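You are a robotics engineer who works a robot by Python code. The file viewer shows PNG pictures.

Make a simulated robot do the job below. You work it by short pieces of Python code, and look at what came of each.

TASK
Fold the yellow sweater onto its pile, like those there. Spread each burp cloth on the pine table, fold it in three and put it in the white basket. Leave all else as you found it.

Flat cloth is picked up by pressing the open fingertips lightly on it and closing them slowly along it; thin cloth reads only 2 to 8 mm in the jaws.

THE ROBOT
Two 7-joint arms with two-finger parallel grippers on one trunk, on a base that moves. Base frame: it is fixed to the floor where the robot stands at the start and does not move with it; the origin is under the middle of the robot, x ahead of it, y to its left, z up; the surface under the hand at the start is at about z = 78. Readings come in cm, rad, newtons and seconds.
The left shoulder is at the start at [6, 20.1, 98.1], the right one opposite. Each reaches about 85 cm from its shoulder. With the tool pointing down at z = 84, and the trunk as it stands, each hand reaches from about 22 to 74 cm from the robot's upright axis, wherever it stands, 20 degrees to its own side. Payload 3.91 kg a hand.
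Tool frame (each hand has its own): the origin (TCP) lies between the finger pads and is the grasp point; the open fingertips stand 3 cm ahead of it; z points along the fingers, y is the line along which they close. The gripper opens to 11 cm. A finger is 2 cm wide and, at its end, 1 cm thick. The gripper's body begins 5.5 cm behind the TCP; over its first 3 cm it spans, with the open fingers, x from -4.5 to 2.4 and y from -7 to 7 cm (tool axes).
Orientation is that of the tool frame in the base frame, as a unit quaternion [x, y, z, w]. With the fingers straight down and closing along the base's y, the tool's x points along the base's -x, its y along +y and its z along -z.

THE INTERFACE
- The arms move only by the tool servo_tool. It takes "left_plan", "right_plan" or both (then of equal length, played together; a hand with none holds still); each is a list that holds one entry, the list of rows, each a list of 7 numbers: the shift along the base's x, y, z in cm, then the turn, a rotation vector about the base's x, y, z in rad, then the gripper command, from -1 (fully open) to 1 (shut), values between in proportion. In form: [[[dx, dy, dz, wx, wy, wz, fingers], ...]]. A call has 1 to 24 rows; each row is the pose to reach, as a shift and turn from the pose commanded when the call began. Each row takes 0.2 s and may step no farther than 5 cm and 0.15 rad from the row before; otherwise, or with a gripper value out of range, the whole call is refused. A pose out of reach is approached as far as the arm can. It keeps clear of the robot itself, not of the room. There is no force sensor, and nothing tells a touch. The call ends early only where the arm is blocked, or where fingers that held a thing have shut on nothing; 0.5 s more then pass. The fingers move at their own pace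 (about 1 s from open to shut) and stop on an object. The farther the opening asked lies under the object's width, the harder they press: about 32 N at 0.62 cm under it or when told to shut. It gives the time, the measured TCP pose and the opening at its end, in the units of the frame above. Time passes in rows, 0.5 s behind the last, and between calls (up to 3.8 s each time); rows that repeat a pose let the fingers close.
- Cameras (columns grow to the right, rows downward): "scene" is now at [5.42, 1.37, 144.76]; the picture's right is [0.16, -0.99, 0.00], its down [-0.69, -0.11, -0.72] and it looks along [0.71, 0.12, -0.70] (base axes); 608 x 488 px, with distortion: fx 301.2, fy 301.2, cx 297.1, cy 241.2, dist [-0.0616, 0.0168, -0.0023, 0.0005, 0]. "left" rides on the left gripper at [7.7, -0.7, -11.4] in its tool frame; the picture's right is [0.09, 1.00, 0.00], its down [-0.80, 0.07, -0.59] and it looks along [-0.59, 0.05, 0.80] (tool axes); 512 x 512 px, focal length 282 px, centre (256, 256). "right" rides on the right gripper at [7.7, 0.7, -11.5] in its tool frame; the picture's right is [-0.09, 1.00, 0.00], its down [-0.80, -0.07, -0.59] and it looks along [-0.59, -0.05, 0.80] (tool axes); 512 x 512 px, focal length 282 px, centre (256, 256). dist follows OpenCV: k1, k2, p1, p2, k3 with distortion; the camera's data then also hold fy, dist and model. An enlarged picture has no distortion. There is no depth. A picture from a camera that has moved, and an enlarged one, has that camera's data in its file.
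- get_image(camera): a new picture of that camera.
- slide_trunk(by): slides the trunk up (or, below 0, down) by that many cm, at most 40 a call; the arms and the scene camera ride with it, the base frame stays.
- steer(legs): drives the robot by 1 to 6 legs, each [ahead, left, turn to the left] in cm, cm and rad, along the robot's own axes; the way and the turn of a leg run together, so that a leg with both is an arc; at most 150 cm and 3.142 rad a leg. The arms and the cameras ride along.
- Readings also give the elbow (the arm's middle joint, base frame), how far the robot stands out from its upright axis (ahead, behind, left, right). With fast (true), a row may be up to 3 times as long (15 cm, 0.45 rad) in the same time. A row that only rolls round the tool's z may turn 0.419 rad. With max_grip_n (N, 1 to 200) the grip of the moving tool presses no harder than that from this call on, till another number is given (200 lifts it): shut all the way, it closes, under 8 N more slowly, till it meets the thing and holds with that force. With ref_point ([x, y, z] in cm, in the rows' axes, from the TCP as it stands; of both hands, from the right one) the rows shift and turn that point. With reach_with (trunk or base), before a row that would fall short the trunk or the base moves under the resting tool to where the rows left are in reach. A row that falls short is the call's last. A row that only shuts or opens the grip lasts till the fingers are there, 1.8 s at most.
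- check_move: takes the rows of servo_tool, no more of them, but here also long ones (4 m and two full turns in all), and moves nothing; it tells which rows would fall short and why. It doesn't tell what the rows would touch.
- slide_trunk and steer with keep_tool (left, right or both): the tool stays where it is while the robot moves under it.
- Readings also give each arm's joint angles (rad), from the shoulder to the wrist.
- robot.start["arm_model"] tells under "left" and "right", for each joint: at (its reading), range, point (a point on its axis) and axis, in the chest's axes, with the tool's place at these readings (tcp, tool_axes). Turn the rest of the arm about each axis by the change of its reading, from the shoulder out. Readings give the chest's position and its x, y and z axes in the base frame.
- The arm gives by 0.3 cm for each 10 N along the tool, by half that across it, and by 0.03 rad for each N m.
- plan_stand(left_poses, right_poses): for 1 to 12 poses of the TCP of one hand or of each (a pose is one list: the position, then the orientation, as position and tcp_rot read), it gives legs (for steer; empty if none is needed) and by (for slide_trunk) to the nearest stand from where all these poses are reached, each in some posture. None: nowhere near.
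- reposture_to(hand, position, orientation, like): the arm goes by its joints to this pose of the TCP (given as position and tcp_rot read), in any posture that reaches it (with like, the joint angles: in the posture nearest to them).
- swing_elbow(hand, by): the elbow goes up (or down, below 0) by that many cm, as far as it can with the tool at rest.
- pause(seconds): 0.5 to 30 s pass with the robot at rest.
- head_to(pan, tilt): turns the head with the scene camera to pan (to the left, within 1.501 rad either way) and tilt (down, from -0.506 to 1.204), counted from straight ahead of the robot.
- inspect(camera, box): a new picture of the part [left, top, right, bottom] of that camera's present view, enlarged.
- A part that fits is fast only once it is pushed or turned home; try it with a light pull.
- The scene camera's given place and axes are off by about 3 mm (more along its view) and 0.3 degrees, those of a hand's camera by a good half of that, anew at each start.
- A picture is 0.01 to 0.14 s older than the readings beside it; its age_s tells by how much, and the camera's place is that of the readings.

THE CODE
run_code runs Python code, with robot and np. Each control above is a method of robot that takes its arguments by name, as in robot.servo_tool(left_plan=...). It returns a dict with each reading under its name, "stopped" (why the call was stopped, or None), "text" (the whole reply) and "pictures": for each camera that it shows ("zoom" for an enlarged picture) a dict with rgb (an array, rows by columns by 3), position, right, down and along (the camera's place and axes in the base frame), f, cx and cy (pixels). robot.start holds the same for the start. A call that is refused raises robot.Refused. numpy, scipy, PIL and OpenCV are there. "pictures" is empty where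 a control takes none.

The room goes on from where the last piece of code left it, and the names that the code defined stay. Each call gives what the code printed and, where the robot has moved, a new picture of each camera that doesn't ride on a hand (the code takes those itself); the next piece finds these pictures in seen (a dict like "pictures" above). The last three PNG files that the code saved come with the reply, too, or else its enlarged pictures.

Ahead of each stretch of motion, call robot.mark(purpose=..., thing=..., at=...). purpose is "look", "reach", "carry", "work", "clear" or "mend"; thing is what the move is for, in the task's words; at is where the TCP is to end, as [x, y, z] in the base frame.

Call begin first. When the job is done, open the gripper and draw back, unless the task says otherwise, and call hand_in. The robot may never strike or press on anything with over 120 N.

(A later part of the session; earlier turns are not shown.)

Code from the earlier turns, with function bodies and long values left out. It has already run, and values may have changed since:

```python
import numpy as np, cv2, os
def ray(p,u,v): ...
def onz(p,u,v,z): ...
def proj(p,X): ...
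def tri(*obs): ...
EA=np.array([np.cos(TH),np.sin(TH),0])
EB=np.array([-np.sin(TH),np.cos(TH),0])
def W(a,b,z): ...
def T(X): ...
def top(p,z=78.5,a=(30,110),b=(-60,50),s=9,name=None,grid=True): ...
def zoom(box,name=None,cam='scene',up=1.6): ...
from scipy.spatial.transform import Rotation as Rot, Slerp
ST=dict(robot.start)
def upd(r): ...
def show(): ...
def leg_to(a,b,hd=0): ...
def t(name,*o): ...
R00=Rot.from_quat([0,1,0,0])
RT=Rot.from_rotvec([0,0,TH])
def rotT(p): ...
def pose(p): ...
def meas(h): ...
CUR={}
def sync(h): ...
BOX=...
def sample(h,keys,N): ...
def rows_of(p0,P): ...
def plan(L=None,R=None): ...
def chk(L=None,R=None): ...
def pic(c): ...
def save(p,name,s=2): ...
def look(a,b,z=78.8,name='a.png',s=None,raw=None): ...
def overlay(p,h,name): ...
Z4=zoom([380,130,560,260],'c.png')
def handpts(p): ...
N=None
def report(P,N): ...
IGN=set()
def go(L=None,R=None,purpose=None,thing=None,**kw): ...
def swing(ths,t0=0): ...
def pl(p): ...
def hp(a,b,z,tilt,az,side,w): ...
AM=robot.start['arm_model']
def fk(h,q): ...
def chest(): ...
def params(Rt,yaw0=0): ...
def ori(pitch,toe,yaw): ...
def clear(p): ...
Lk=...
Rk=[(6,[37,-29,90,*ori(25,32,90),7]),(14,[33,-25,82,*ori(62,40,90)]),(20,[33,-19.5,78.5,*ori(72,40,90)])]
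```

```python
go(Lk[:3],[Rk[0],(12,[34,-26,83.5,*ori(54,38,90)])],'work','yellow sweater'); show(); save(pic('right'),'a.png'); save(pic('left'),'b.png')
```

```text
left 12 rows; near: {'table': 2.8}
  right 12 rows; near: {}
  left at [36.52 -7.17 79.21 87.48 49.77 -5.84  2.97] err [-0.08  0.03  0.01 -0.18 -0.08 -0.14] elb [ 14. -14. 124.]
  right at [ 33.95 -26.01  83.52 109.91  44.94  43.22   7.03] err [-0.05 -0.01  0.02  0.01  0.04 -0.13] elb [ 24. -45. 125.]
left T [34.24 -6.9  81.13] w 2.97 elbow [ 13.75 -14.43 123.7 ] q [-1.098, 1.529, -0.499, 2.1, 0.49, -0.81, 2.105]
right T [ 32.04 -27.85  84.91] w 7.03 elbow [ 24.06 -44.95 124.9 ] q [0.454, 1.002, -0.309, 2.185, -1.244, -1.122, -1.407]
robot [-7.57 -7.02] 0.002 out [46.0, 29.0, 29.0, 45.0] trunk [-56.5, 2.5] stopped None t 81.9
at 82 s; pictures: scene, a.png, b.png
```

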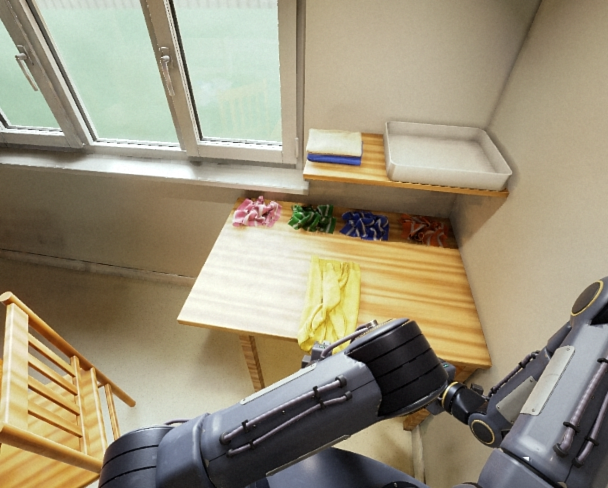

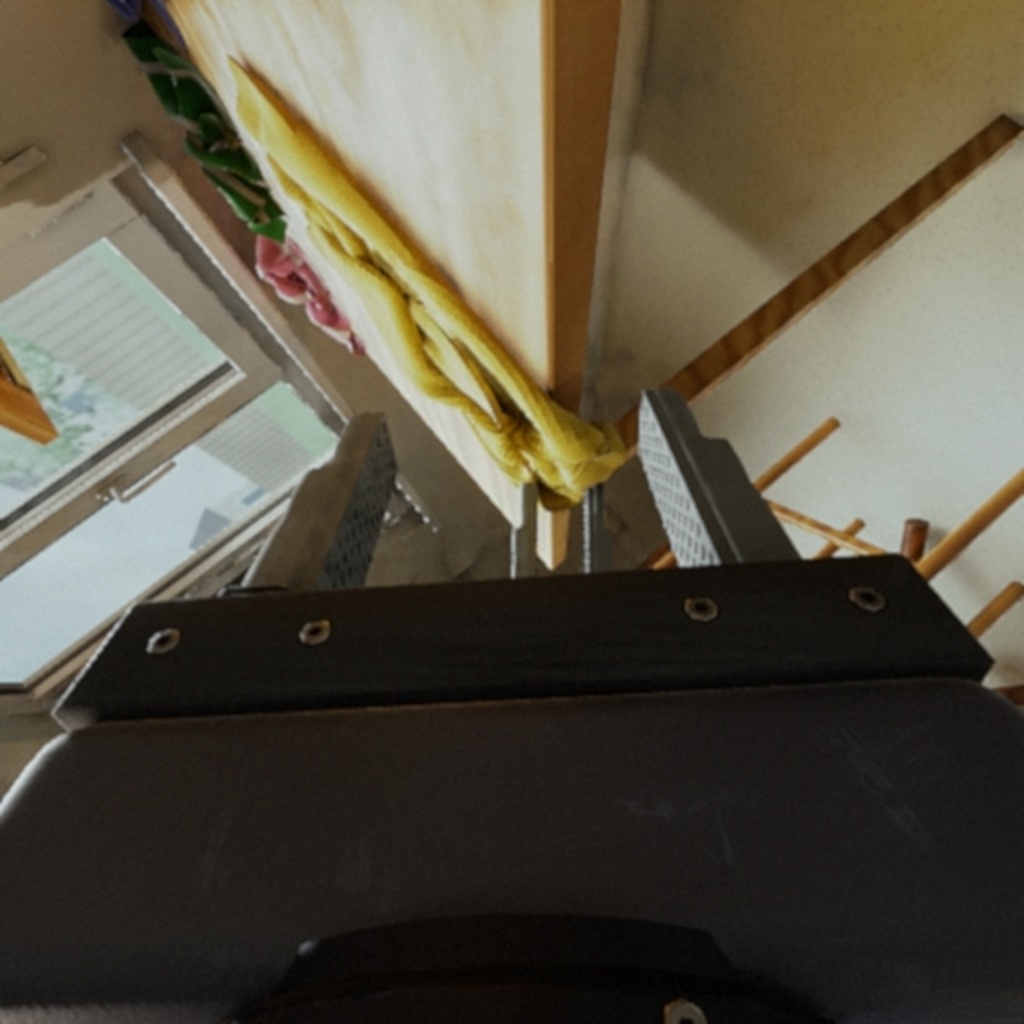

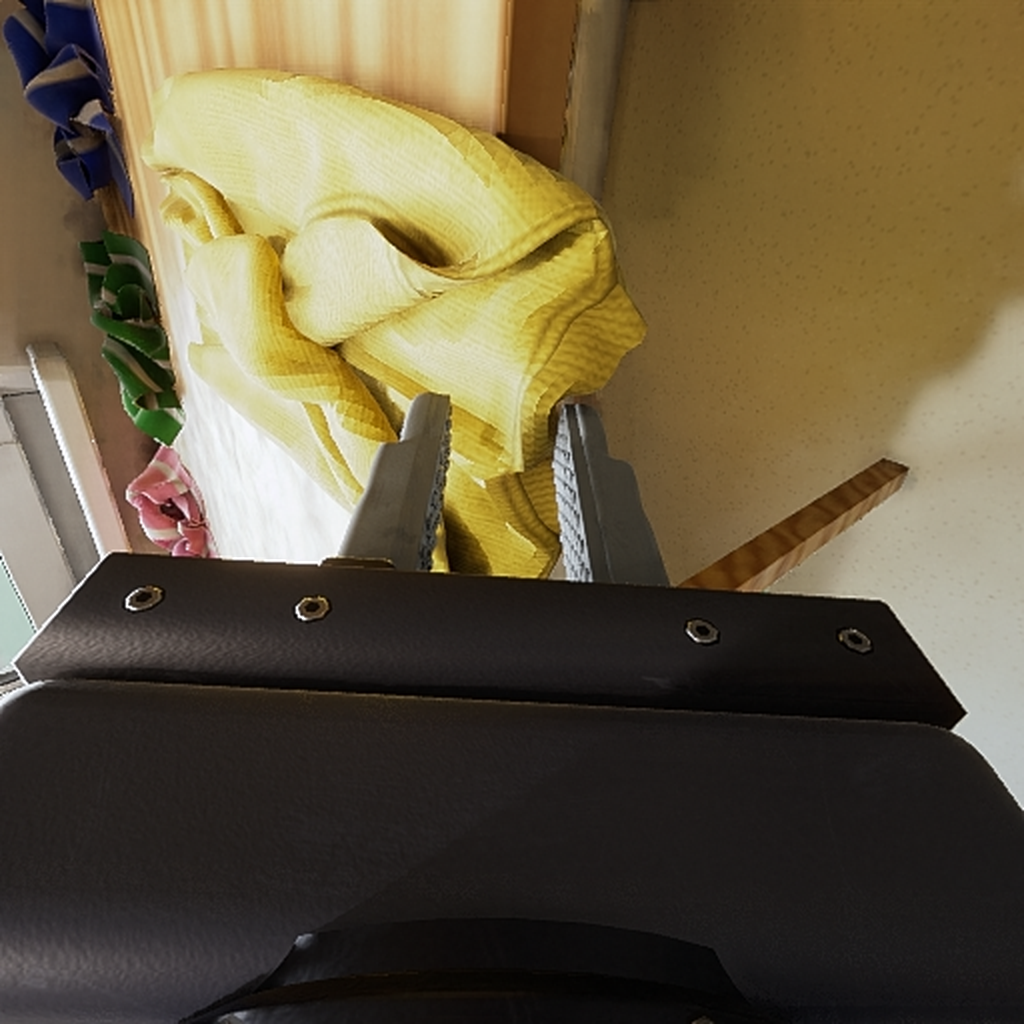

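```python
print('shelf right end',T(onz(Z4,864/1.6,601/1.6,111.4)))
for u,v in [(120,136),(640,170),(688,190),(888,478),(860,500),(160,432),(122,400),(84,150)]: print(T(onz(Z4,u/1.6,v/1.6,117.2)),end=' ')
print()
def fkw(h,q):
    X,R,pts=fk(h,q); c,Rc=chest(); return c+Rc.apply(X),Rc*R,c+Rc.apply(pts)
def jac(h,q):
    X,R,_=fkw(h,q); J=np.zeros((6,7))
    for i in range(7):
        qq=np.array(q,float); qq[i]+=1e-4; X2,R2_,_=fkw(h,qq); J[:3,i]=(X2-X)/1e-2; J[3:,i]=(R2_*R.inv()).as_rotvec()/1e-4
    return X,R,J
def simq(h,q,P,qn=None,gain=0):
    q=np.array(q,float); out=[]
    for p in P:
        Xt,Rt=pose(p)
        for it in range(4):
            X,R,J=jac(h,q); e=np.r_[(Xt-X)/100,(Rt*R.inv()).as_rotvec()]
            Jp=J.T@np.linalg.inv(J@J.T+1e-5*np.eye(6)); dq=Jp@e
            if qn is not None and it==0: dq+=gain*(np.eye(7)-Jp@J)@(qn-q)
            q+=dq
        out.append(q.copy())
    return np.array(out)
sv={h:CUR[h].copy() for h in CUR}
CUR['left']=np.array([41.14,-7.07,88.98,90.49,0.02,0.16,0]);CUR['right']=np.array([42.85,-28.83,90.98,90.32,2.85,25.09,5])
P,_=plan(Lk[:3],[Rk[0],(12,[34,-26,83.5,*ori(54,38,90)])]); CUR.update(sv)
for h,q0 in(('left',[-0.806,1.089,-0.588,1.517,0.279,0.805,1.824]),('right',[-0.267,0.855,-0.782,1.63,-2.318,-0.988,0.728])):
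    Q=simq(h,q0,P[h]); print(h,Q[-1],ST[h+'_joint angles'],[T(fkw(h,q)[2][3]).round(0).tolist() for q in Q[1::2]])
```

```text
shelf right end [ 74.4  -52.74 111.4 ]
[102.94 -21.13 117.2 ] [103.5  -49.55 117.2 ] [101.49 -51.41 117.2 ] [ 75.71 -51.09 117.2 ] [ 73.89 -49.26 117.2 ] [ 73.94 -20.44 117.2 ] [ 76.16 -18.98 117.2 ] [100.82 -18.95 117.2 ] 
left [-1.09  1.53 -0.5   2.09  0.49 -0.81  2.1 ] [-1.098, 1.529, -0.499, 2.1, 0.49, -0.81, 2.105] [[17.0, -3.0, 135.0], [16.0, -5.0, 135.0], [15.0, -8.0, 133.0], [14.0, -12.0, 129.0], [13.0, -14.0, 124.0], [14.0, -15.0, 124.0]]
right [ 0.48  1.   -0.28  2.18 -1.25 -1.09 -1.4 ] [0.454, 1.002, -0.309, 2.185, -1.244, -1.122, -1.407] [[22.0, -30.0, 136.0], [20.0, -34.0, 137.0], [18.0, -38.0, 137.0], [19.0, -41.0, 135.0], [22.0, -44.0, 130.0], [24.0, -46.0, 125.0]]
at 82 s; pictures: none, as the robot has not moved
```

```python
BOX['wallR']=([-80,-70,0],[110,-52.8,250]); BOX['bskR']=([74,-51.7,111],[104,-50.5,117.3])
def Tv(X): X=np.asarray(X); return np.stack([X@EA,X@EB,X[...,2]],-1)
def armpts(h,q):
    pts=Tv(fkw(h,q)[2]); s,e,w=pts[1],pts[3],pts[5]
    X=[s+(e-s)*u for u in(.5,.75)]+[e]+[e+(w-e)*u for u in(.2,.35,.5,.65,.8,.9)]
    return np.array(X),np.array([6,6,7.2,6,5.5,5.3,5,4.8,4.6])
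def boxd(X,r,k):
    lo,hi=BOX[k]; d=np.maximum(np.array(lo)-X,X-np.array(hi)); return (np.where((d<0).all(1),d.max(1),np.linalg.norm(np.maximum(d,0),axis=1))-r).min()
QEND={}
def report(P,N,q0=None):
    bad=False; AP={}
    for h in P:
        C=[clear(p) for p in P[h]]; m={k:round(float(min(c[k] for c in C)),1) for k in C[0]}
        Q=simq(h,(q0 or {}).get(h,ST[h+'_joint angles']),P[h]); QEND[h]=Q[-1]; AP[h]=[armpts(h,q) for q in Q]
        ma={k:round(float(min(boxd(X,r,k) for X,r in AP[h])),1) for k in BOX}
        rg=np.array(AM[h]['range']); lim=np.minimum(Q-rg[:,0],rg[:,1]-Q).min(0)
        print(' ',h,N,'rows; hand:',{k:v for k,v in m.items() if v<4},'arm:',{k:v for k,v in ma.items() if v<5},'end elb',AP[h][-1][0][2].round(0),'q',Q[-1],'lim',{i+1:round(float(v),2) for i,v in enumerate(lim) if v<0.15},'dq',np.abs(np.diff(Q,axis=0)).max().round(2) if len(Q)>1 else 0)
        bad|=any(v<(0.8 if k not in('table','pile') else -1.0) for k,v in m.items() if k not in IGN) or any(v<0.3 for k,v in ma.items())
    A=P.get('left',[CUR['left']]*N);B=P.get('right',[CUR['right']]*N); m=99; m2=99
    for i,(p,q) in enumerate(zip(A,B)):
        X,r=handpts(p);Y,s=handpts(q); m=min(m,(np.linalg.norm(X[:,None]-Y[None],axis=2)-r[:,None]-s[None]).min())
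        a1=AP['left'][i] if 'left' in AP else armpts('left',ST['left_joint angles']); a2=AP['right'][i] if 'right' in AP else armpts('right',ST['right_joint angles'])
        X,r=np.r_[X,a1[0]],np.r_[r,a1[1]]; Y,s=np.r_[Y,a2[0]],np.r_[s,a2[1]]; m2=min(m2,(np.linalg.norm(X[:,None]-Y[None],axis=2)-r[:,None]-s[None]).min())
    if m2<8: print('  hands apart',round(m,1),'arms',round(m2,1))
    return bad or m2<0.8
Lk=[(2,[34,-5.5,81.5,*ori(52,-14,90),4]),(5,[32.5,1,81.5,*ori(60,-30,90),6]),(8,[33,4,78,*ori(68,-38,90),7])]
Rk=[(8,[33,-18.5,78,*ori(68,32,90)])]
chk(Lk,Rk);
```

```text
left 8 rows; hand: {} arm: {} end elb [ 25.  -5. 103.] q [-0.48  2.02 -0.87  2.09 -0.13 -2.11  2.27] lim {2: 0.04, 6: -0.1} dq 0.28
  right 8 rows; hand: {} arm: {'wallR': 0.5} end elb [ 28. -43. 111.] q [ 0.48  1.44 -0.14  2.14 -0.9  -1.45 -1.97] lim {} dq 0.09
every row is in reach
at 82 s; pictures: scene
```

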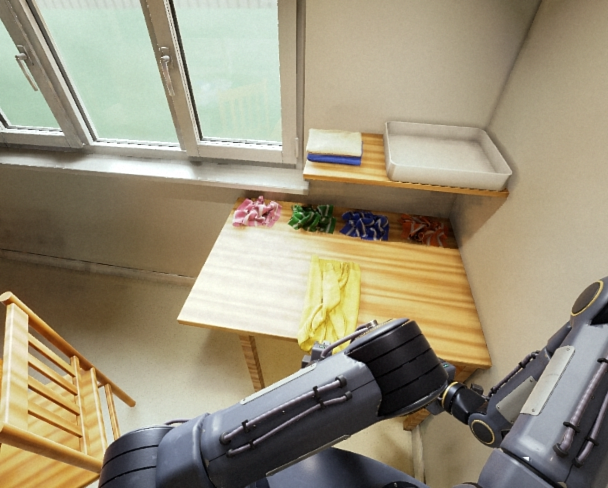

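```python
def ik(h,p,like):
    q=simq(h,like,[p]*5)[-1]
    return simq(h,q,[p]*40,qn=np.array(like,float),gain=0.3)[-1]
def q2p(h,q,yaw0=0):
    X,R,_=fkw(h,q); X=X+3*R.apply([0,0,1]); return np.array([*Tv(X),*params(RT.inv()*R,yaw0),CUR[h][6]])
def jpath(h,q0,q1,n=10):
    for u in np.linspace(0,1,n+1):
        q=np.array(q0)+(np.array(q1)-q0)*u; p=q2p(h,q); X,r=armpts(h,q); c=clear(p)
        print('  ',p[:6].round(0),'elb',X[2].round(0),{k:round(float(v),1) for k,v in c.items() if v<4},{k:round(float(boxd(X,r,k)),1) for k in BOX if boxd(X,r,k)<4})
Lk=[(2,[34,-5.5,81.5,*ori(52,-12,90),4]),(5,[33,0,86,*ori(48,-20,90),7])]
P=chk(Lk,None)
pg=np.array([32.5,4.5,79,*ori(68,-32,90),7])
q1=ik('left',pg,[0.48,1.44,-0.14,2.14,-0.9,-1.45,1.17]); print(q1); jpath('left',QEND['left'],q1)
```

```text
left 5 rows; hand: {} arm: {} end elb [ 20.  -7. 128.] q [-0.84  1.34 -0.72  2.45 -0.21 -1.27  2.29] lim {} dq 0.21
every row is in reach
[ 0.48  1.42 -0.15  2.17 -0.91 -1.45  1.16]
   [ 33.  -0.  86.  81.  46. -22.] elb [ 20.  -7. 128.] {} {}
   [ 32.   0.  84.  78.  42. -24.] elb [ 23.  -5. 126.] {} {}
   [ 31.   1.  82.  76.  40. -26.] elb [ 26.  -1. 125.] {} {}
   [ 31.   1.  80.  74.  39. -29.] elb [ 28.   2. 123.] {} {}
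   [ 30.   1.  79.  73.  38. -32.] elb [ 30.   6. 122.] {} {}
   [ 30.   1.  78.  71.  39. -35.] elb [ 31.  10. 120.] {} {}
   [ 30.   1.  78.  70.  41. -37.] elb [ 31.  14. 118.] {} {}
   [ 30.   1.  78.  69.  44. -39.] elb [ 31.  18. 117.] {} {}
   [ 31.   2.  78.  69.  48. -40.] elb [ 31.  22. 115.] {} {}
   [ 32.   3.  78.  68.  53. -41.] elb [ 30.  26. 113.] {} {}
   [ 32.   4.  79.  68.  59. -40.] elb [ 28.  29. 112.] {} {}
at 82 s; pictures: scene
```

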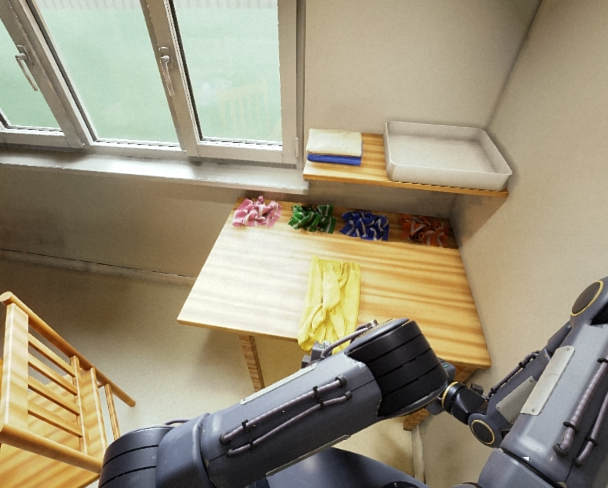

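```python
def repo(h,p,q,purpose,thing):
    X,R=pose(p); robot.mark(purpose=purpose,thing=thing,at=X.round(1).tolist())
    r=upd(robot.reposture_to(hand=h,position=X.tolist(),orientation=R.as_quat().tolist(),like=[float(v) for v in q])); CUR[h]=np.array(p,float); print(h,meas(h),r['stopped'],T(ST[h+'_elbow'])); sync(h)
Lk=[(2,[34,-5.5,81.5,*ori(52,-12,90),4]),(5,[33,2.5,86,*ori(48,-20,90),7])]
IGN=set()
go(Lk,[(5,[32.5,-19.5,79,*ori(66,30,90)])],'reach','yellow sweater')
pg=np.array([32.5,5.5,79,*ori(66,-30,90),7]); q1=ik('left',pg,[0.48,1.44,-0.14,2.14,-0.9,-1.45,1.17])
repo('left',pg,q1,'reach','yellow sweater'); show()
save(pic('right'),'b.png'); save(pic('left'),'c.png'); Za=look((28,75),(-28,14),name='a.png')
```

```text
left 5 rows; hand: {} arm: {} end elb [ 22.  -6. 127.] q [-0.77  1.36 -0.79  2.46 -0.3  -1.35  2.3 ] lim {} dq 0.24
  right 5 rows; hand: {} arm: {'wallR': 0.5} end elb [ 28. -44. 112.] q [ 0.48  1.4  -0.15  2.2  -0.86 -1.45 -1.97] lim {} dq 0.14
  left at [ 32.97   2.51  86.01  81.14  46.08 -22.36   6.96] err [-0.03  0.01  0.01  0.11  0.24  0.09] elb [ 22.  -6. 126.]
  right at [ 32.61 -20.01  79.35 109.59  57.31  37.57   7.03] err [ 0.11 -0.51  0.35 -0.15 -1.34  0.51] elb [ 28. -44. 114.]
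Traceback (most recent call last):
  File "code40", line 8, in <module>
    repo('left',pg,q1,'reach','yellow sweater'); show()
    ~~~~^^^^^^^^^^^^^^^^^^^^^^^^^^^^^^^^^^^^^^^
  File "code40", line 3, in repo
    r=upd(robot.reposture_to(hand=h,position=X.tolist(),orientation=R.as_quat().tolist(),like=[float(v) for v in q])); CUR[h]=np.array(p,float); print(h,meas(h),r['stopped'],T(ST[h+'_elbow'])); sync(h)
          ~~~~~~~~~~~~~~~~~~^^^^^^^^^^^^^^^^^^^^^^^^^^^^^^^^^^^^^^^^^^^^^^^^^^^^^^^^^^^^^^^^^^^^^^^^^^^^^^^^^^^^^^^^
Refused: it found no way there; nothing moved
at 83 s; pictures: scene
```

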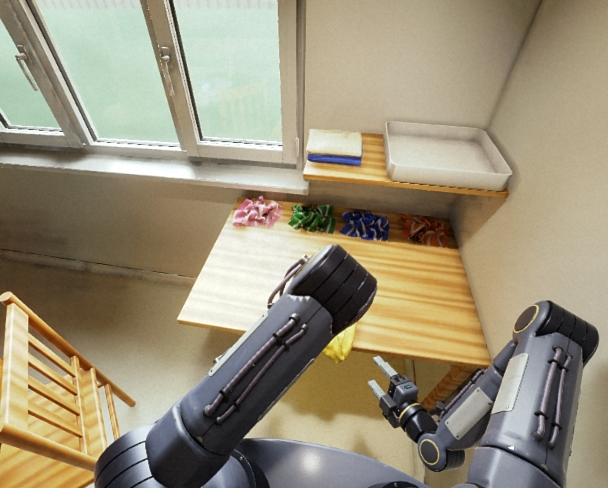

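```python
show(); r=robot.get_image(camera='right'); print(r['text']); save(r['pictures']['right'],'a.png'); save(pic('left'),'b.png'); zoom([340,280,608,488],'c.png')
for k_ in ([(8,[32.5,5.5,79,*ori(66,-30,90),7])],[(8,[33,5,79,*ori(55,-25,90),7])],[(8,[36.5,-1,77.5,*ori(55,-20,90),7])]): chk(k_,None)
chk(None,[(8,[36.5,-13,77.5,*ori(58,28,90),7])]);
```

```text
left T [30.86  3.53 87.89] w 6.96 elbow [ 21.84  -6.2  126.49] q [-0.778, 1.367, -0.784, 2.473, -0.286, -1.361, 2.297]
right T [ 30.28 -21.54  80.45] w 7.03 elbow [ 27.76 -43.75 113.5 ] q [0.482, 1.361, -0.164, 2.213, -0.885, -1.419, -1.934]
robot [-7.57 -7.02] 0.002 out [44.0, 29.0, 30.0, 44.0] trunk [-56.5, 2.5] stopped None t 83.4
taken
  left 8 rows; hand: {} arm: {} end elb [ 29.  -1. 108.] q [-0.38  1.85 -0.75  2.2  -0.22 -2.02  2.08] lim {6: -0.02} dq 0.11
left hand would fall short: row 6, 7, 8 (row 6: the arm would meet the robot's body; short by 0.7 cm and 0.035 rad; the last pose is in reach with the trunk moved by -10.0 cm; with reach_with the robot looks for a place from which the rows are in reach)
  left 8 rows; hand: {} arm: {} end elb [ 28.  -3. 113.] q [-0.49  1.7  -0.74  2.28 -0.25 -1.74  2.18] lim {} dq 0.06
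every row is in reach
  left 8 rows; hand: {'table': 2.3} arm: {} end elb [ 24.  -9. 117.] q [-0.72  1.67 -0.6   2.17  0.01 -1.42  2.21] lim {} dq 0.05
every row is in reach
  right 8 rows; hand: {'table': 2.3} arm: {'wallR': 2.5} end elb [ 30. -38. 114.] q [ 0.31  1.41  0.05  2.14 -0.5  -1.24 -1.95] lim {} dq 0.05
every row is in reach
at 83 s; pictures: scene, a.png, b.png, c.png
```

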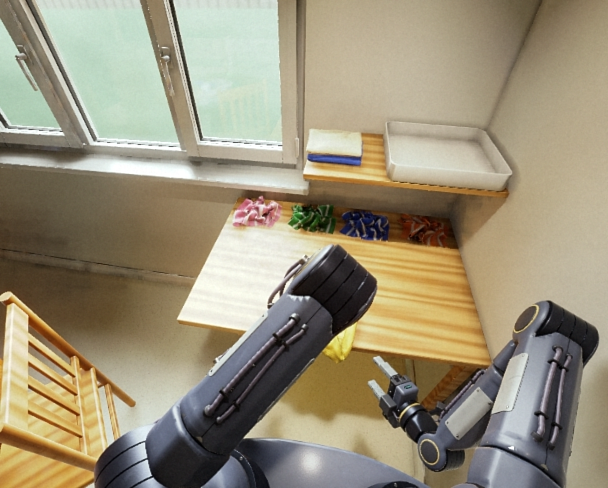

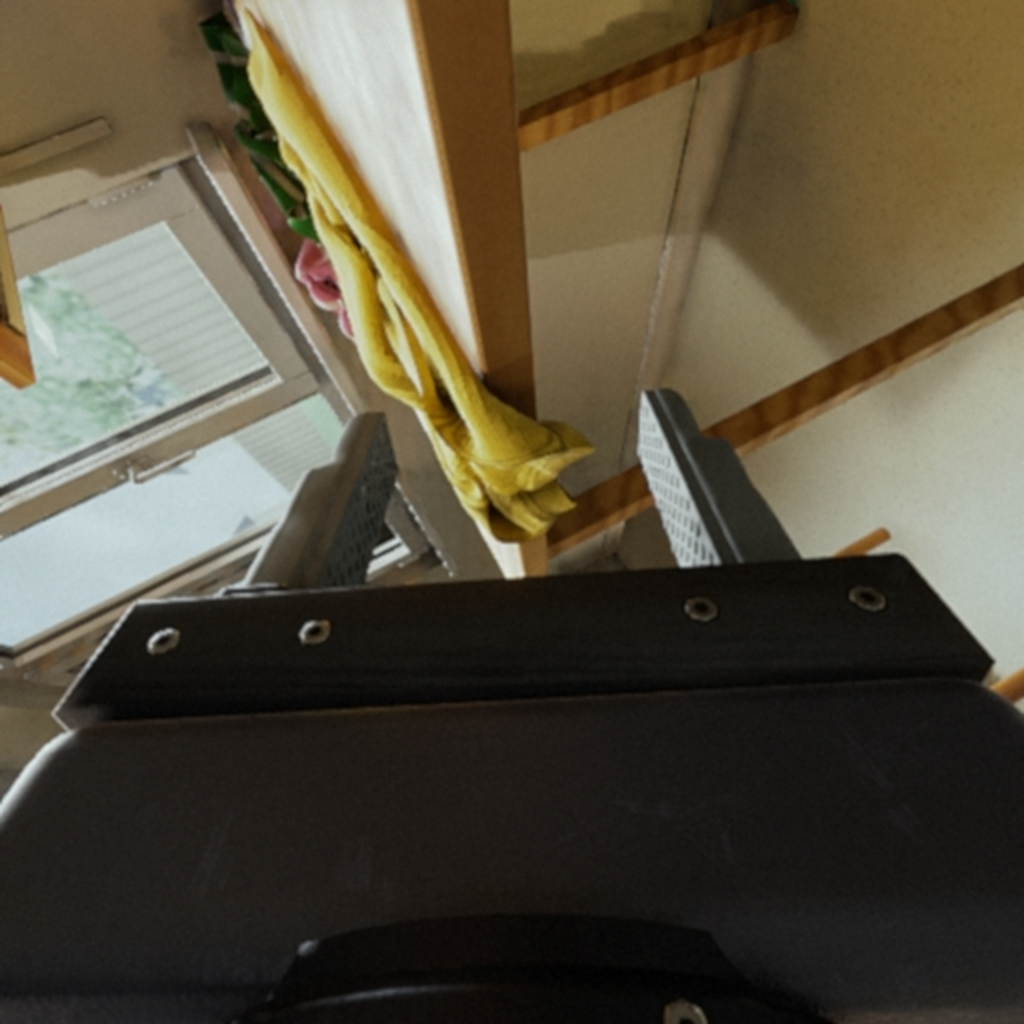

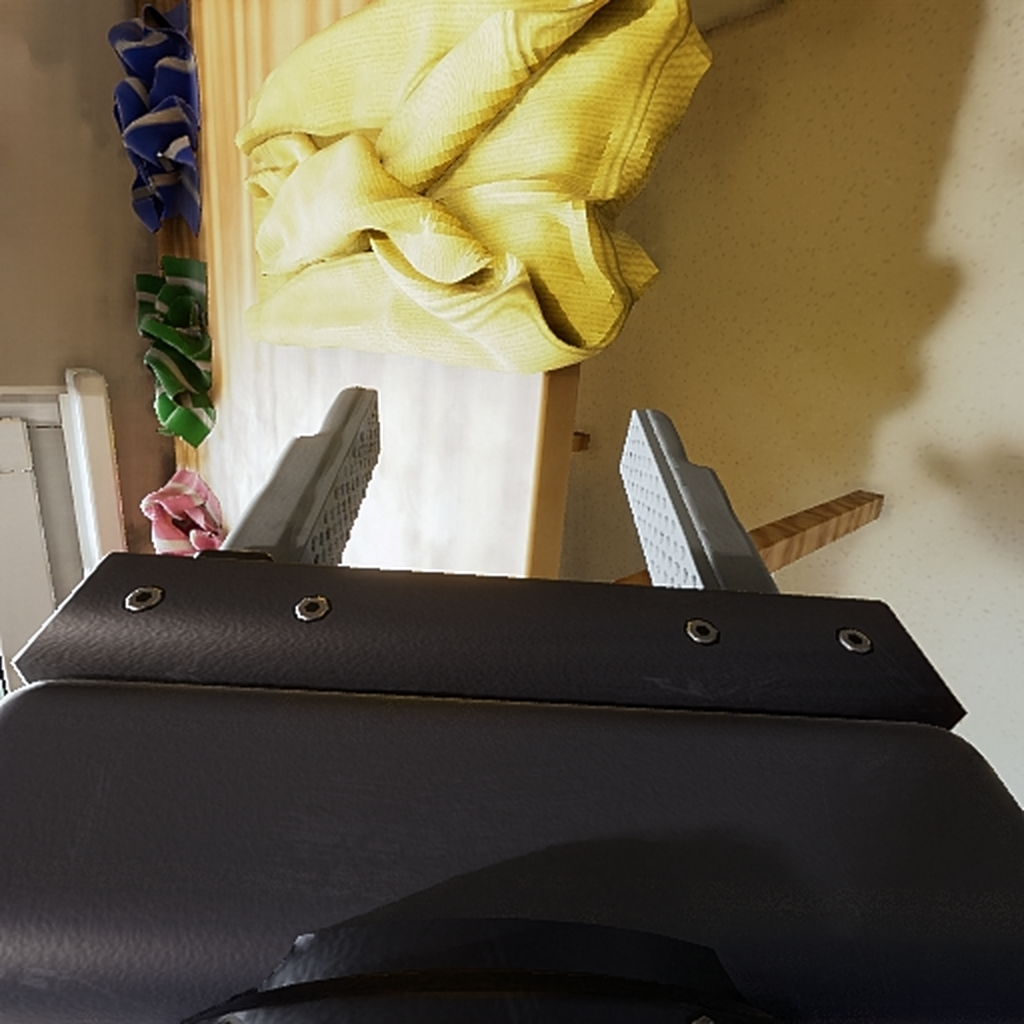

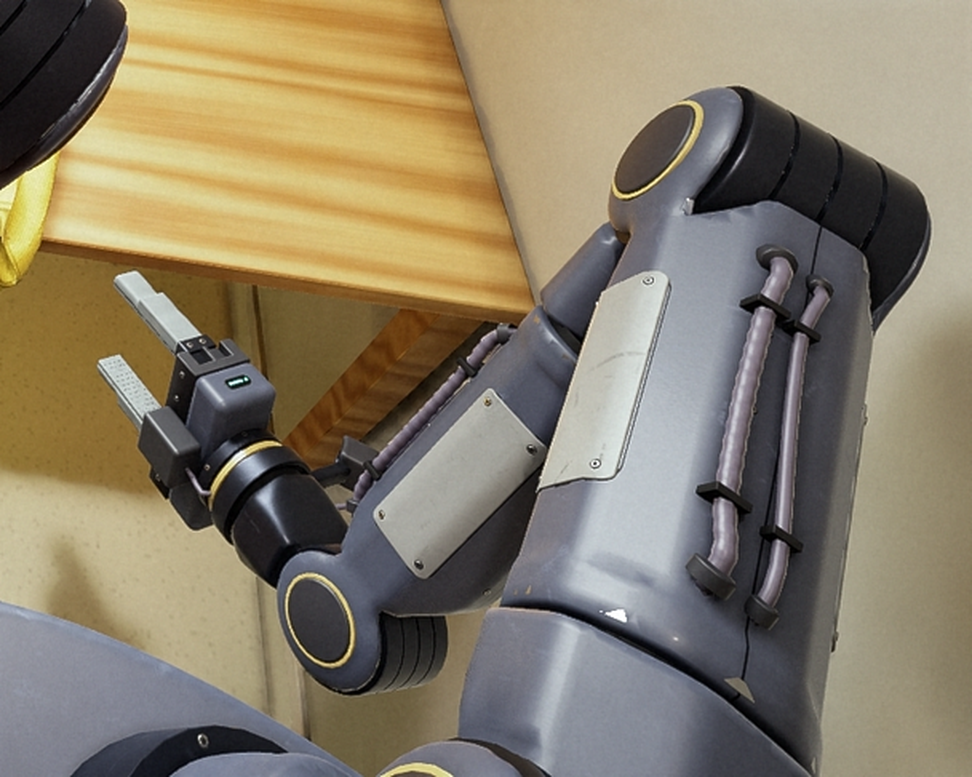

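```python
Lc=pic('left');Rc_=pic('right')
t('R collar tip',(Lc,711/2,60/2),(Rc_,592/2,450/2))
t('L collar tip',(Lc,660/2,272/2),(Rc_,577/2,505/2))
t('L shoulder',(Lc,600/2,350/2),(Rc_,535/2,538/2))
zr=zoom([200,170,330,290],'a.png','right'); zl=zoom([200,0,400,200],'b.png','left')
print(T(Lc['position']),T(Rc_['position']))
print('table edge',T(onz(Lc,545/2,380/2,78)),T(onz(Lc,530/2,570/2,78)))
```

```text
R collar tip [ 35.22 -10.71  74.8 ] [0.26, 0.26]
L collar tip [35.9  -3.19 75.  ] [0.3, 0.3]
L shoulder [36.45  0.2  77.7 ] [0.31, 0.31]
[21.55  0.22 97.36] [ 24.61 -33.97  82.31]
table edge [39.52  1.65 78.  ] [39.25 10.89 78.  ]
at 83 s; pictures: a.png, b.png
```

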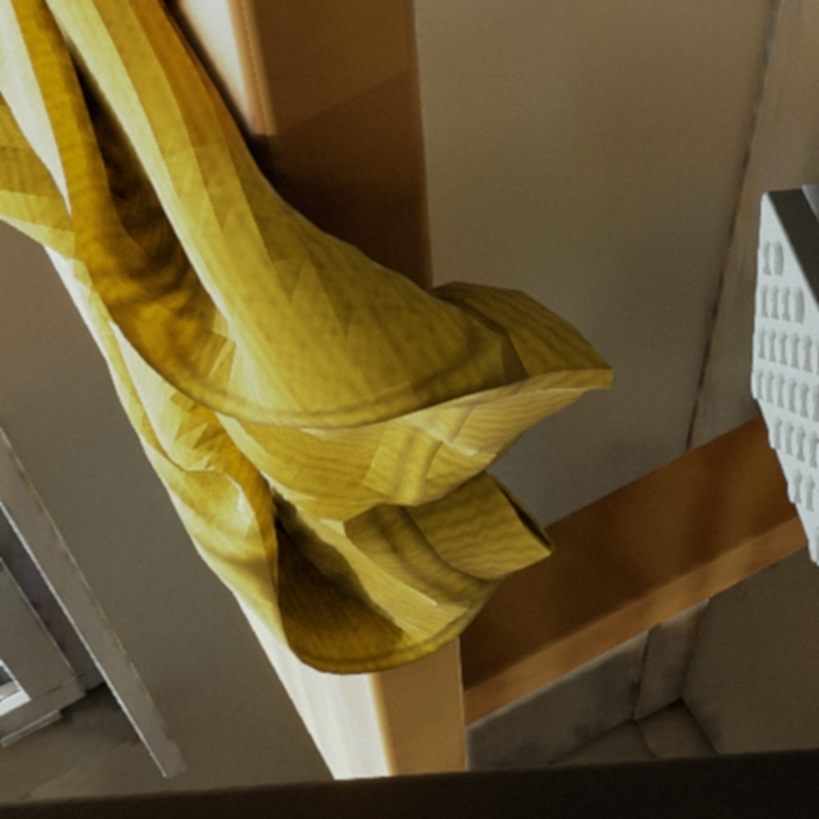

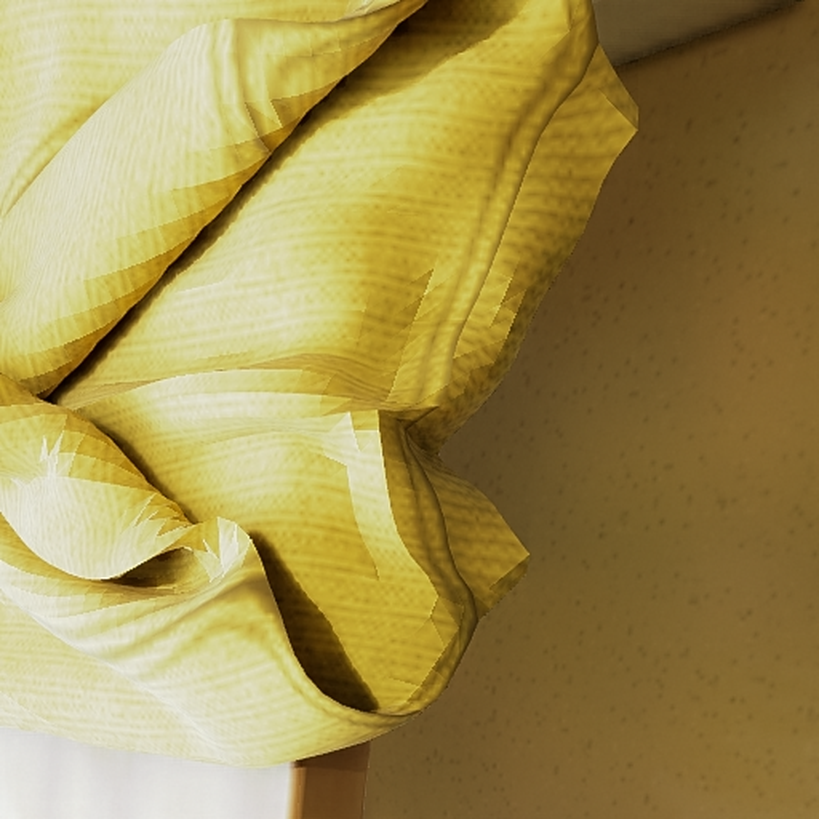

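```python
sync('right') if False else None
for pg in ([33.5,7,81,*ori(66,-42,90),7],):
    pg=np.array(pg); q1=ik('left',pg,[0.48,1.3,-0.14,2.14,-0.9,-1.45,1.17]); print(q1); jpath('left',ST['left_joint angles'],q1,6)
GL=[37.4,-1.3,77.8,*ori(72,-42,90),8.5]; GR=[37.4,-11.9,77.8,*ori(72,38,90),8.5]
chk(None,[(8,GR)]);
```

```text
[ 0.46  1.26 -0.25  2.1  -1.19 -1.33  1.45]
   [ 33.   3.  86.  81.  46. -22.] elb [ 22.  -6. 127.] {} {}
   [ 32.   2.  83.  79.  41. -27.] elb [ 26.  -1. 125.] {} {}
   [ 31.   2.  81.  76.  38. -33.] elb [ 29.   5. 124.] {} {}
   [ 31.   2.  80.  73.  38. -38.] elb [ 31.  11. 122.] {} {}
   [ 32.   3.  80.  70.  40. -44.] elb [ 31.  18. 120.] {} {}
   [ 33.   4.  80.  66.  45. -48.] elb [ 30.  24. 118.] {} {}
   [ 33.   7.  81.  62.  52. -51.] elb [ 27.  30. 117.] {} {}
  right 8 rows; hand: {'table': 2.8} arm: {'wallR': 2.4} end elb [ 30. -39. 110.] q [ 0.36  1.5  -0.04  1.98 -0.86 -1.36 -1.93] lim {} dq 0.03
every row is in reach
at 83 s; pictures: scene
```

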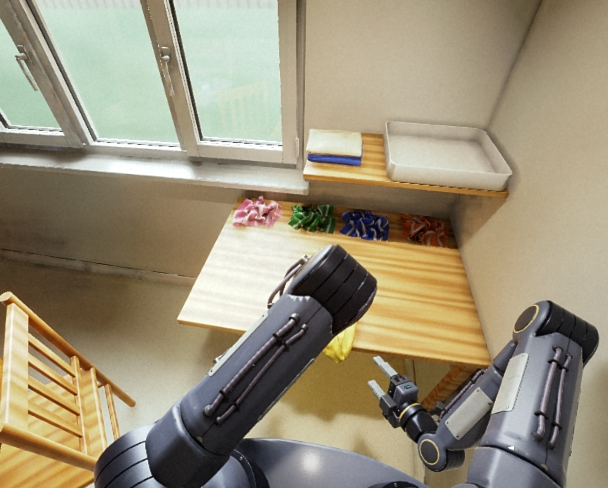

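```python
ok=False
for pg,like in (([33.5,7,81,*ori(66,-42,90),7],[0.48,1.3,-0.14,2.14,-0.9,-1.45,1.17]),([34,8,84,*ori(55,-40,90),7],[0.4,1.1,-0.3,2.14,-1.1,-1.2,1.5]),([35,8,88,*ori(45,-35,90),7],[0.3,1.0,-0.3,2.14,-1.1,-1.1,1.6])):
    pg=np.array(pg); q1=ik('left',pg,like)
    try: repo('left',pg,q1,'reach','yellow sweater'); ok=True; break
    except robot.Refused as e: print(e)
show(); save(pic('left'),'c.png'); Za=look((28,75),(-28,14),name='a.png')
```

```text
left [ 33.53   7.12  81.    61.85  51.31 -50.82   6.96] None [ 26.33  31.28 116.9 ]
left T [31.5   9.13 81.92] w 6.96 elbow [ 26.33  31.28 116.9 ] q [0.496, 1.248, -0.223, 2.112, -1.199, -1.3, 1.438]
right T [ 30.28 -21.46  80.43] w 7.03 elbow [ 27.76 -43.75 113.5 ] q [0.482, 1.361, -0.166, 2.213, -0.887, -1.419, -1.932]
robot [-7.57 -7.02] 0.002 out [44.0, 29.0, 46.0, 44.0] trunk [-56.5, 2.5] stopped None t 86.4
at 86 s; pictures: scene, c.png, a.png
```

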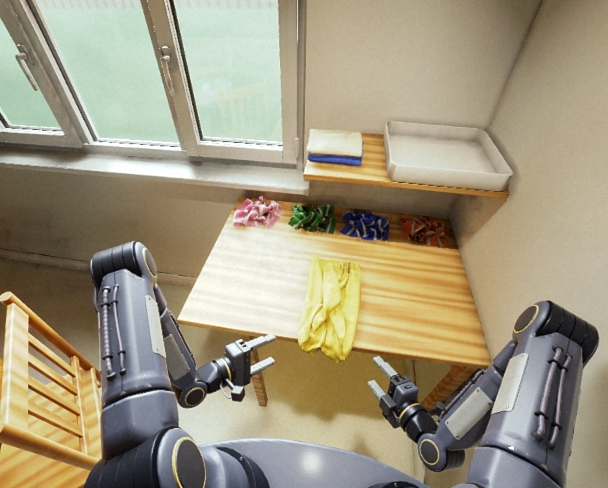

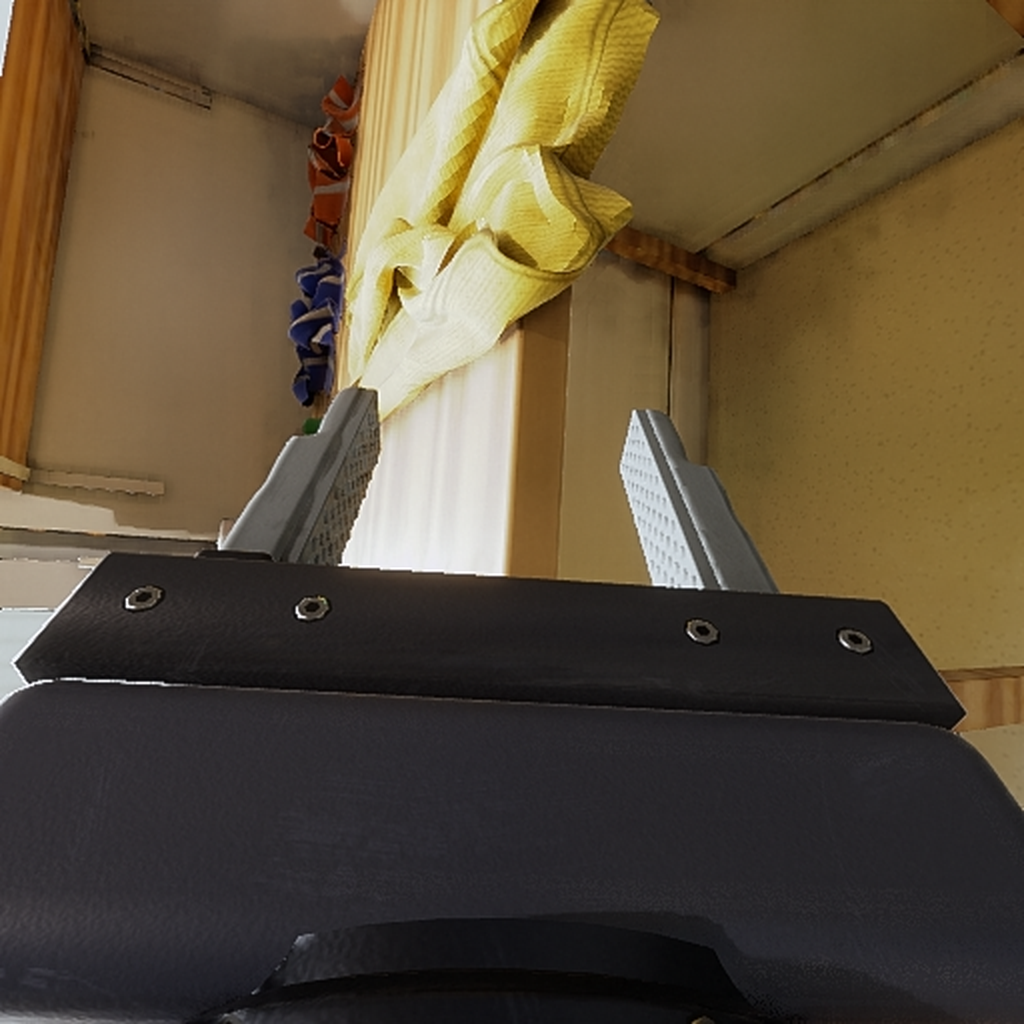

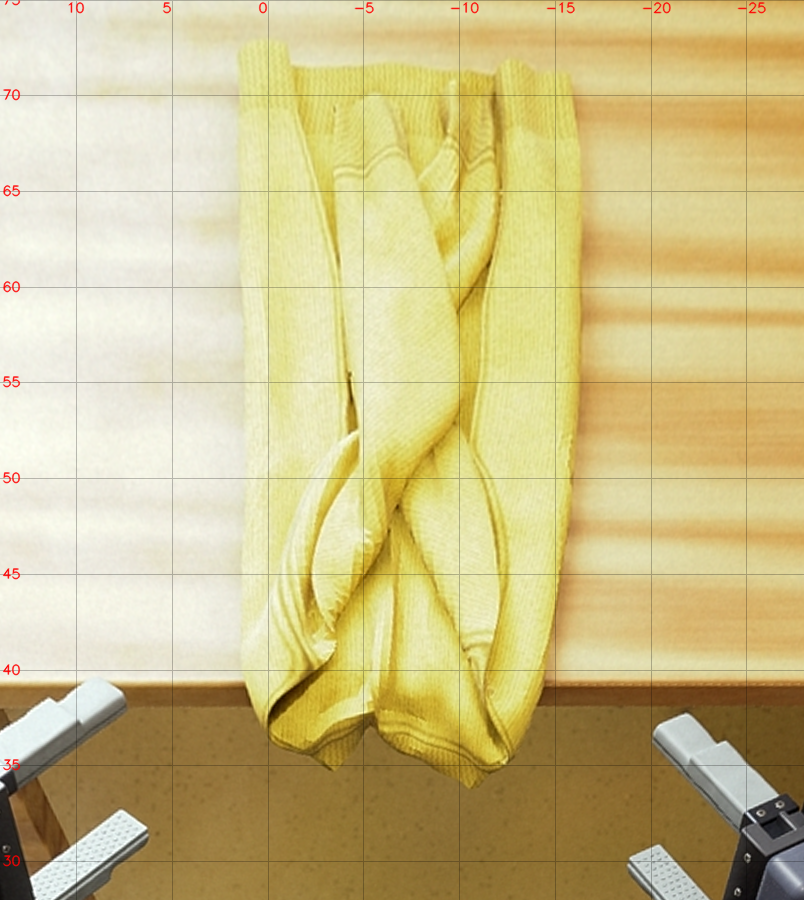

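```python
Lk=[(4,[35.5,3,77.8,*ori(72,-42,90),8.5]),(8,[38,-1.3,77.6,*ori(72,-42,90),8.5])]
Rk=[(4,[35,-15.5,77.8,*ori(70,35,90),8.5]),(8,[37.8,-11.5,77.6,*ori(72,38,90),8.5])]
chk(Lk,Rk); go(Lk,Rk,'reach','yellow sweater'); save(pic('left'),'b.png'); save(pic('right'),'c.png'); zoom([280,315,380,385],'a.png');
```

```text
left 8 rows; hand: {'table': 2.2} arm: {} end elb [ 29.  27. 111.] q [ 0.39  1.48 -0.05  1.92 -0.99 -1.28  1.29] lim {} dq 0.06
  right 8 rows; hand: {'table': 2.4} arm: {'wallR': 2.5} end elb [ 30. -39. 110.] q [ 0.35  1.51 -0.03  1.97 -0.85 -1.35 -1.93] lim {} dq 0.04
every row is in reach
  left 8 rows; hand: {'table': 2.2} arm: {} end elb [ 29.  27. 111.] q [ 0.39  1.48 -0.05  1.92 -0.99 -1.28  1.29] lim {} dq 0.06
  right 8 rows; hand: {'table': 2.4} arm: {'wallR': 2.5} end elb [ 30. -39. 110.] q [ 0.35  1.51 -0.03  1.97 -0.85 -1.35 -1.93] lim {} dq 0.04
  left at [ 38.01  -1.34  77.6   58.89  55.77 -52.67   8.36] err [ 0.01 -0.04  0.    0.06  0.05  0.08] elb [ 29.  27. 111.]
  right at [ 37.89 -12.    77.89 117.78  57.9   48.14   8.33] err [ 0.09 -0.5   0.29 -0.31 -0.75 -0.05] elb [ 30. -39. 111.]
at 89 s; pictures: scene, b.png, c.png, a.png
```

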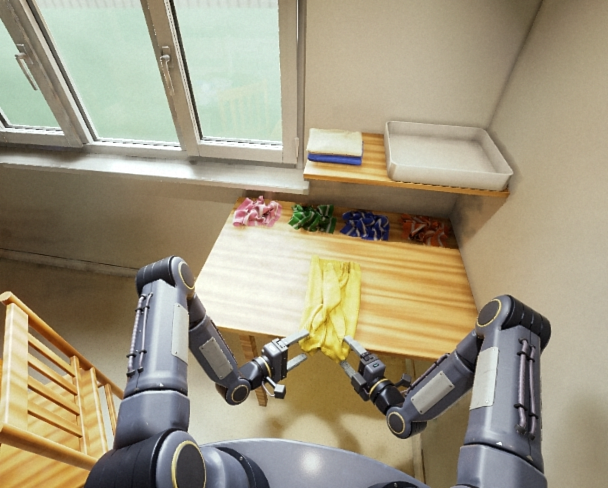

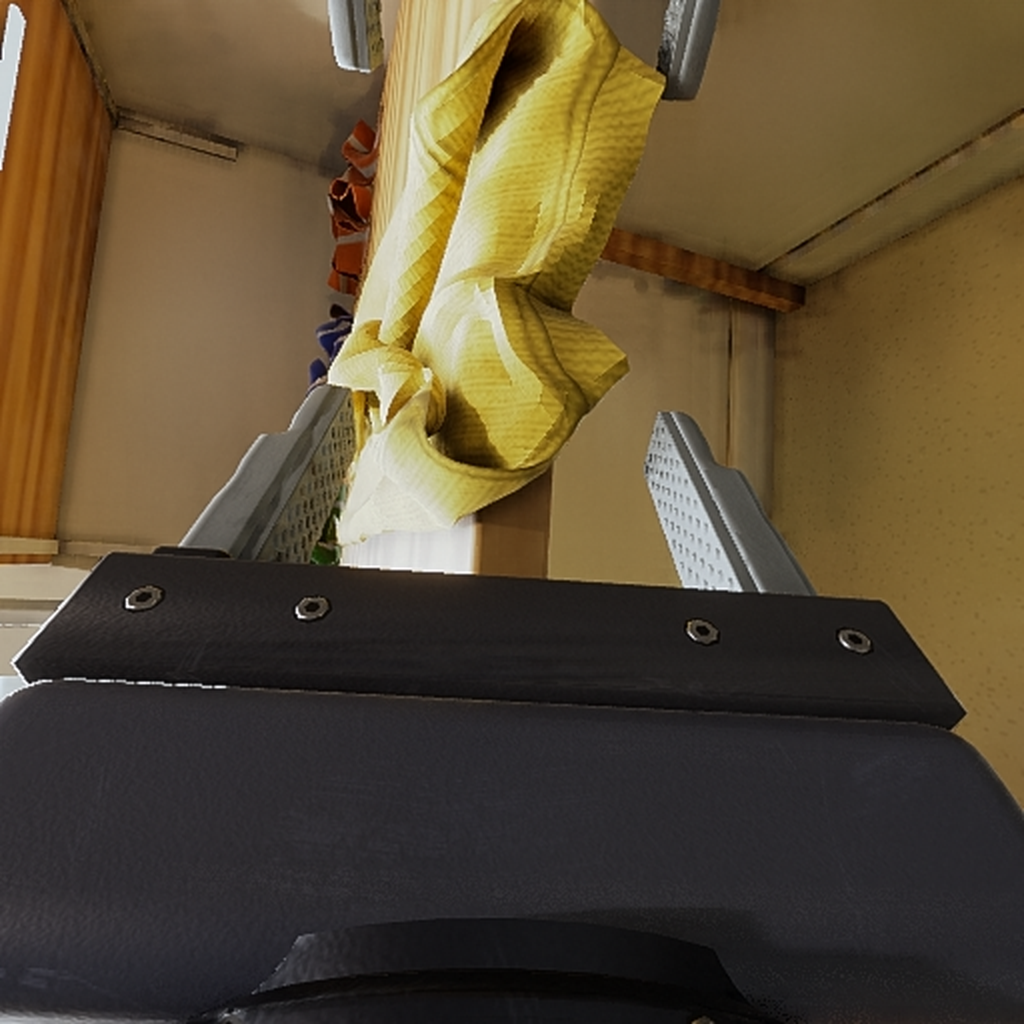

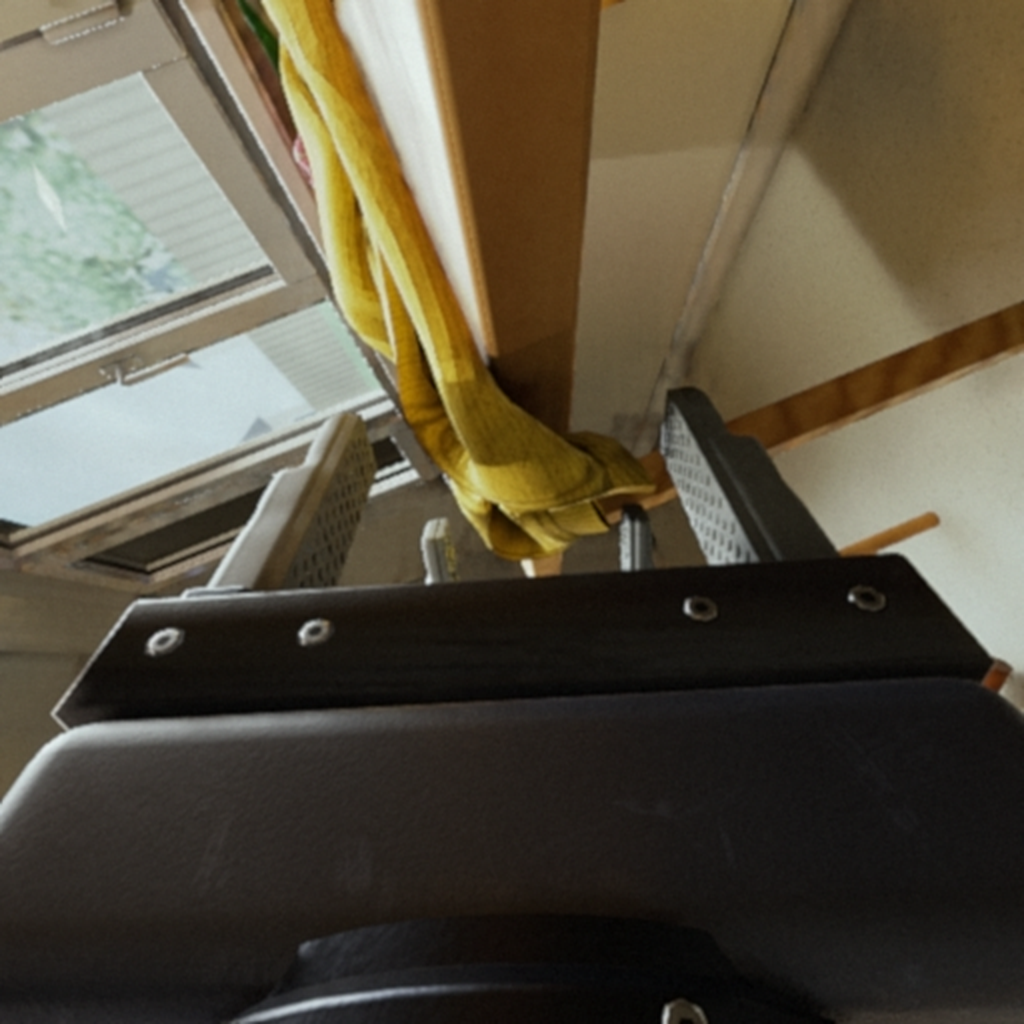

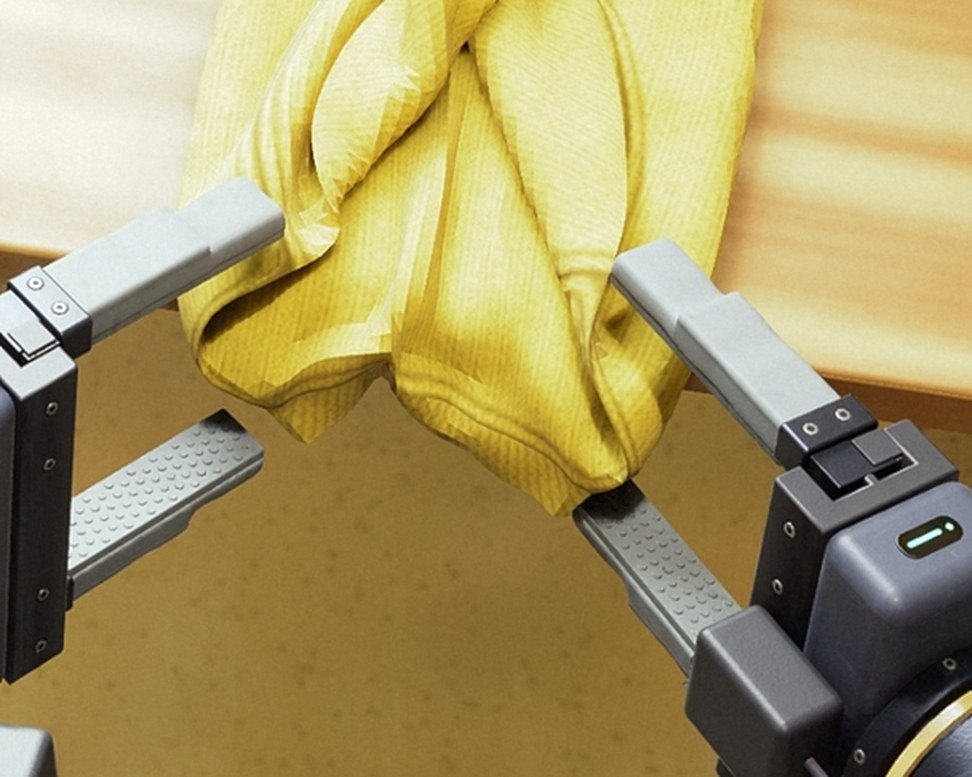

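```python
sync('right')
Lk=[(6,[38.2,-1.4,78.6,*ori(72,-42,90),0]),(8,[N,N,N,N,N,N,0]),(13,[34,-1.0,83,*ori(55,-38,90)]),(20,[27.5,-0.8,89,*ori(25,-32,90)])]
Rk=[(6,[38.0,-11.5,78.6,*ori(72,38,90),0]),(8,[N,N,N,N,N,N,0]),(13,[34,-12.4,83,*ori(55,36,90)]),(20,[27.5,-13,89,*ori(25,32,90)])]
chk(Lk,Rk);
```

```text
left 20 rows; hand: {'table': 0.7} arm: {} end elb [ 20.  25. 135.] q [ 0.14  0.7   0.15  2.47 -0.41 -0.42  1.73] lim {} dq 0.12
  right 20 rows; hand: {'table': 0.9} arm: {} end elb [ 20. -39. 135.] q [ 0.16  0.7   0.16  2.48 -0.37 -0.42 -1.45] lim {} dq 0.12
every row is in reach
at 89 s; pictures: scene
```

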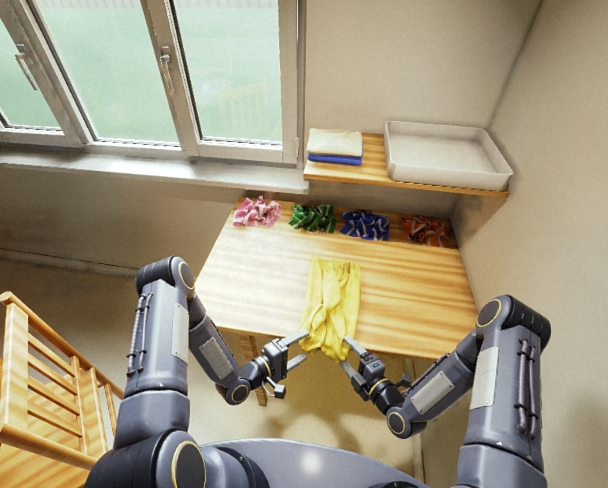

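```python
go(Lk,Rk,'work','yellow sweater'); save(pic('left'),'b.png'); save(pic('right'),'c.png'); Za=look((24,70),(-28,14),name='a.png')
```

```text
left 20 rows; hand: {'table': 0.7} arm: {} end elb [ 20.  25. 135.] q [ 0.14  0.7   0.15  2.47 -0.41 -0.42  1.73] lim {} dq 0.12
  right 20 rows; hand: {'table': 0.9} arm: {} end elb [ 20. -39. 135.] q [ 0.16  0.7   0.16  2.48 -0.37 -0.42 -1.45] lim {} dq 0.12
  left at [ 27.46  -0.83  89.03  82.71  22.3  -32.77   0.42] err [-0.04 -0.03  0.03 -0.01  0.02  0.17] elb [ 20.  25. 135.]
  right at [ 27.43 -13.01  89.11  97.48  22.25  33.41   0.38] err [-0.07 -0.01  0.11  0.2  -0.03  0.46] elb [ 20. -39. 135.]
at 94 s; pictures: scene, b.png, c.png, a.png
```

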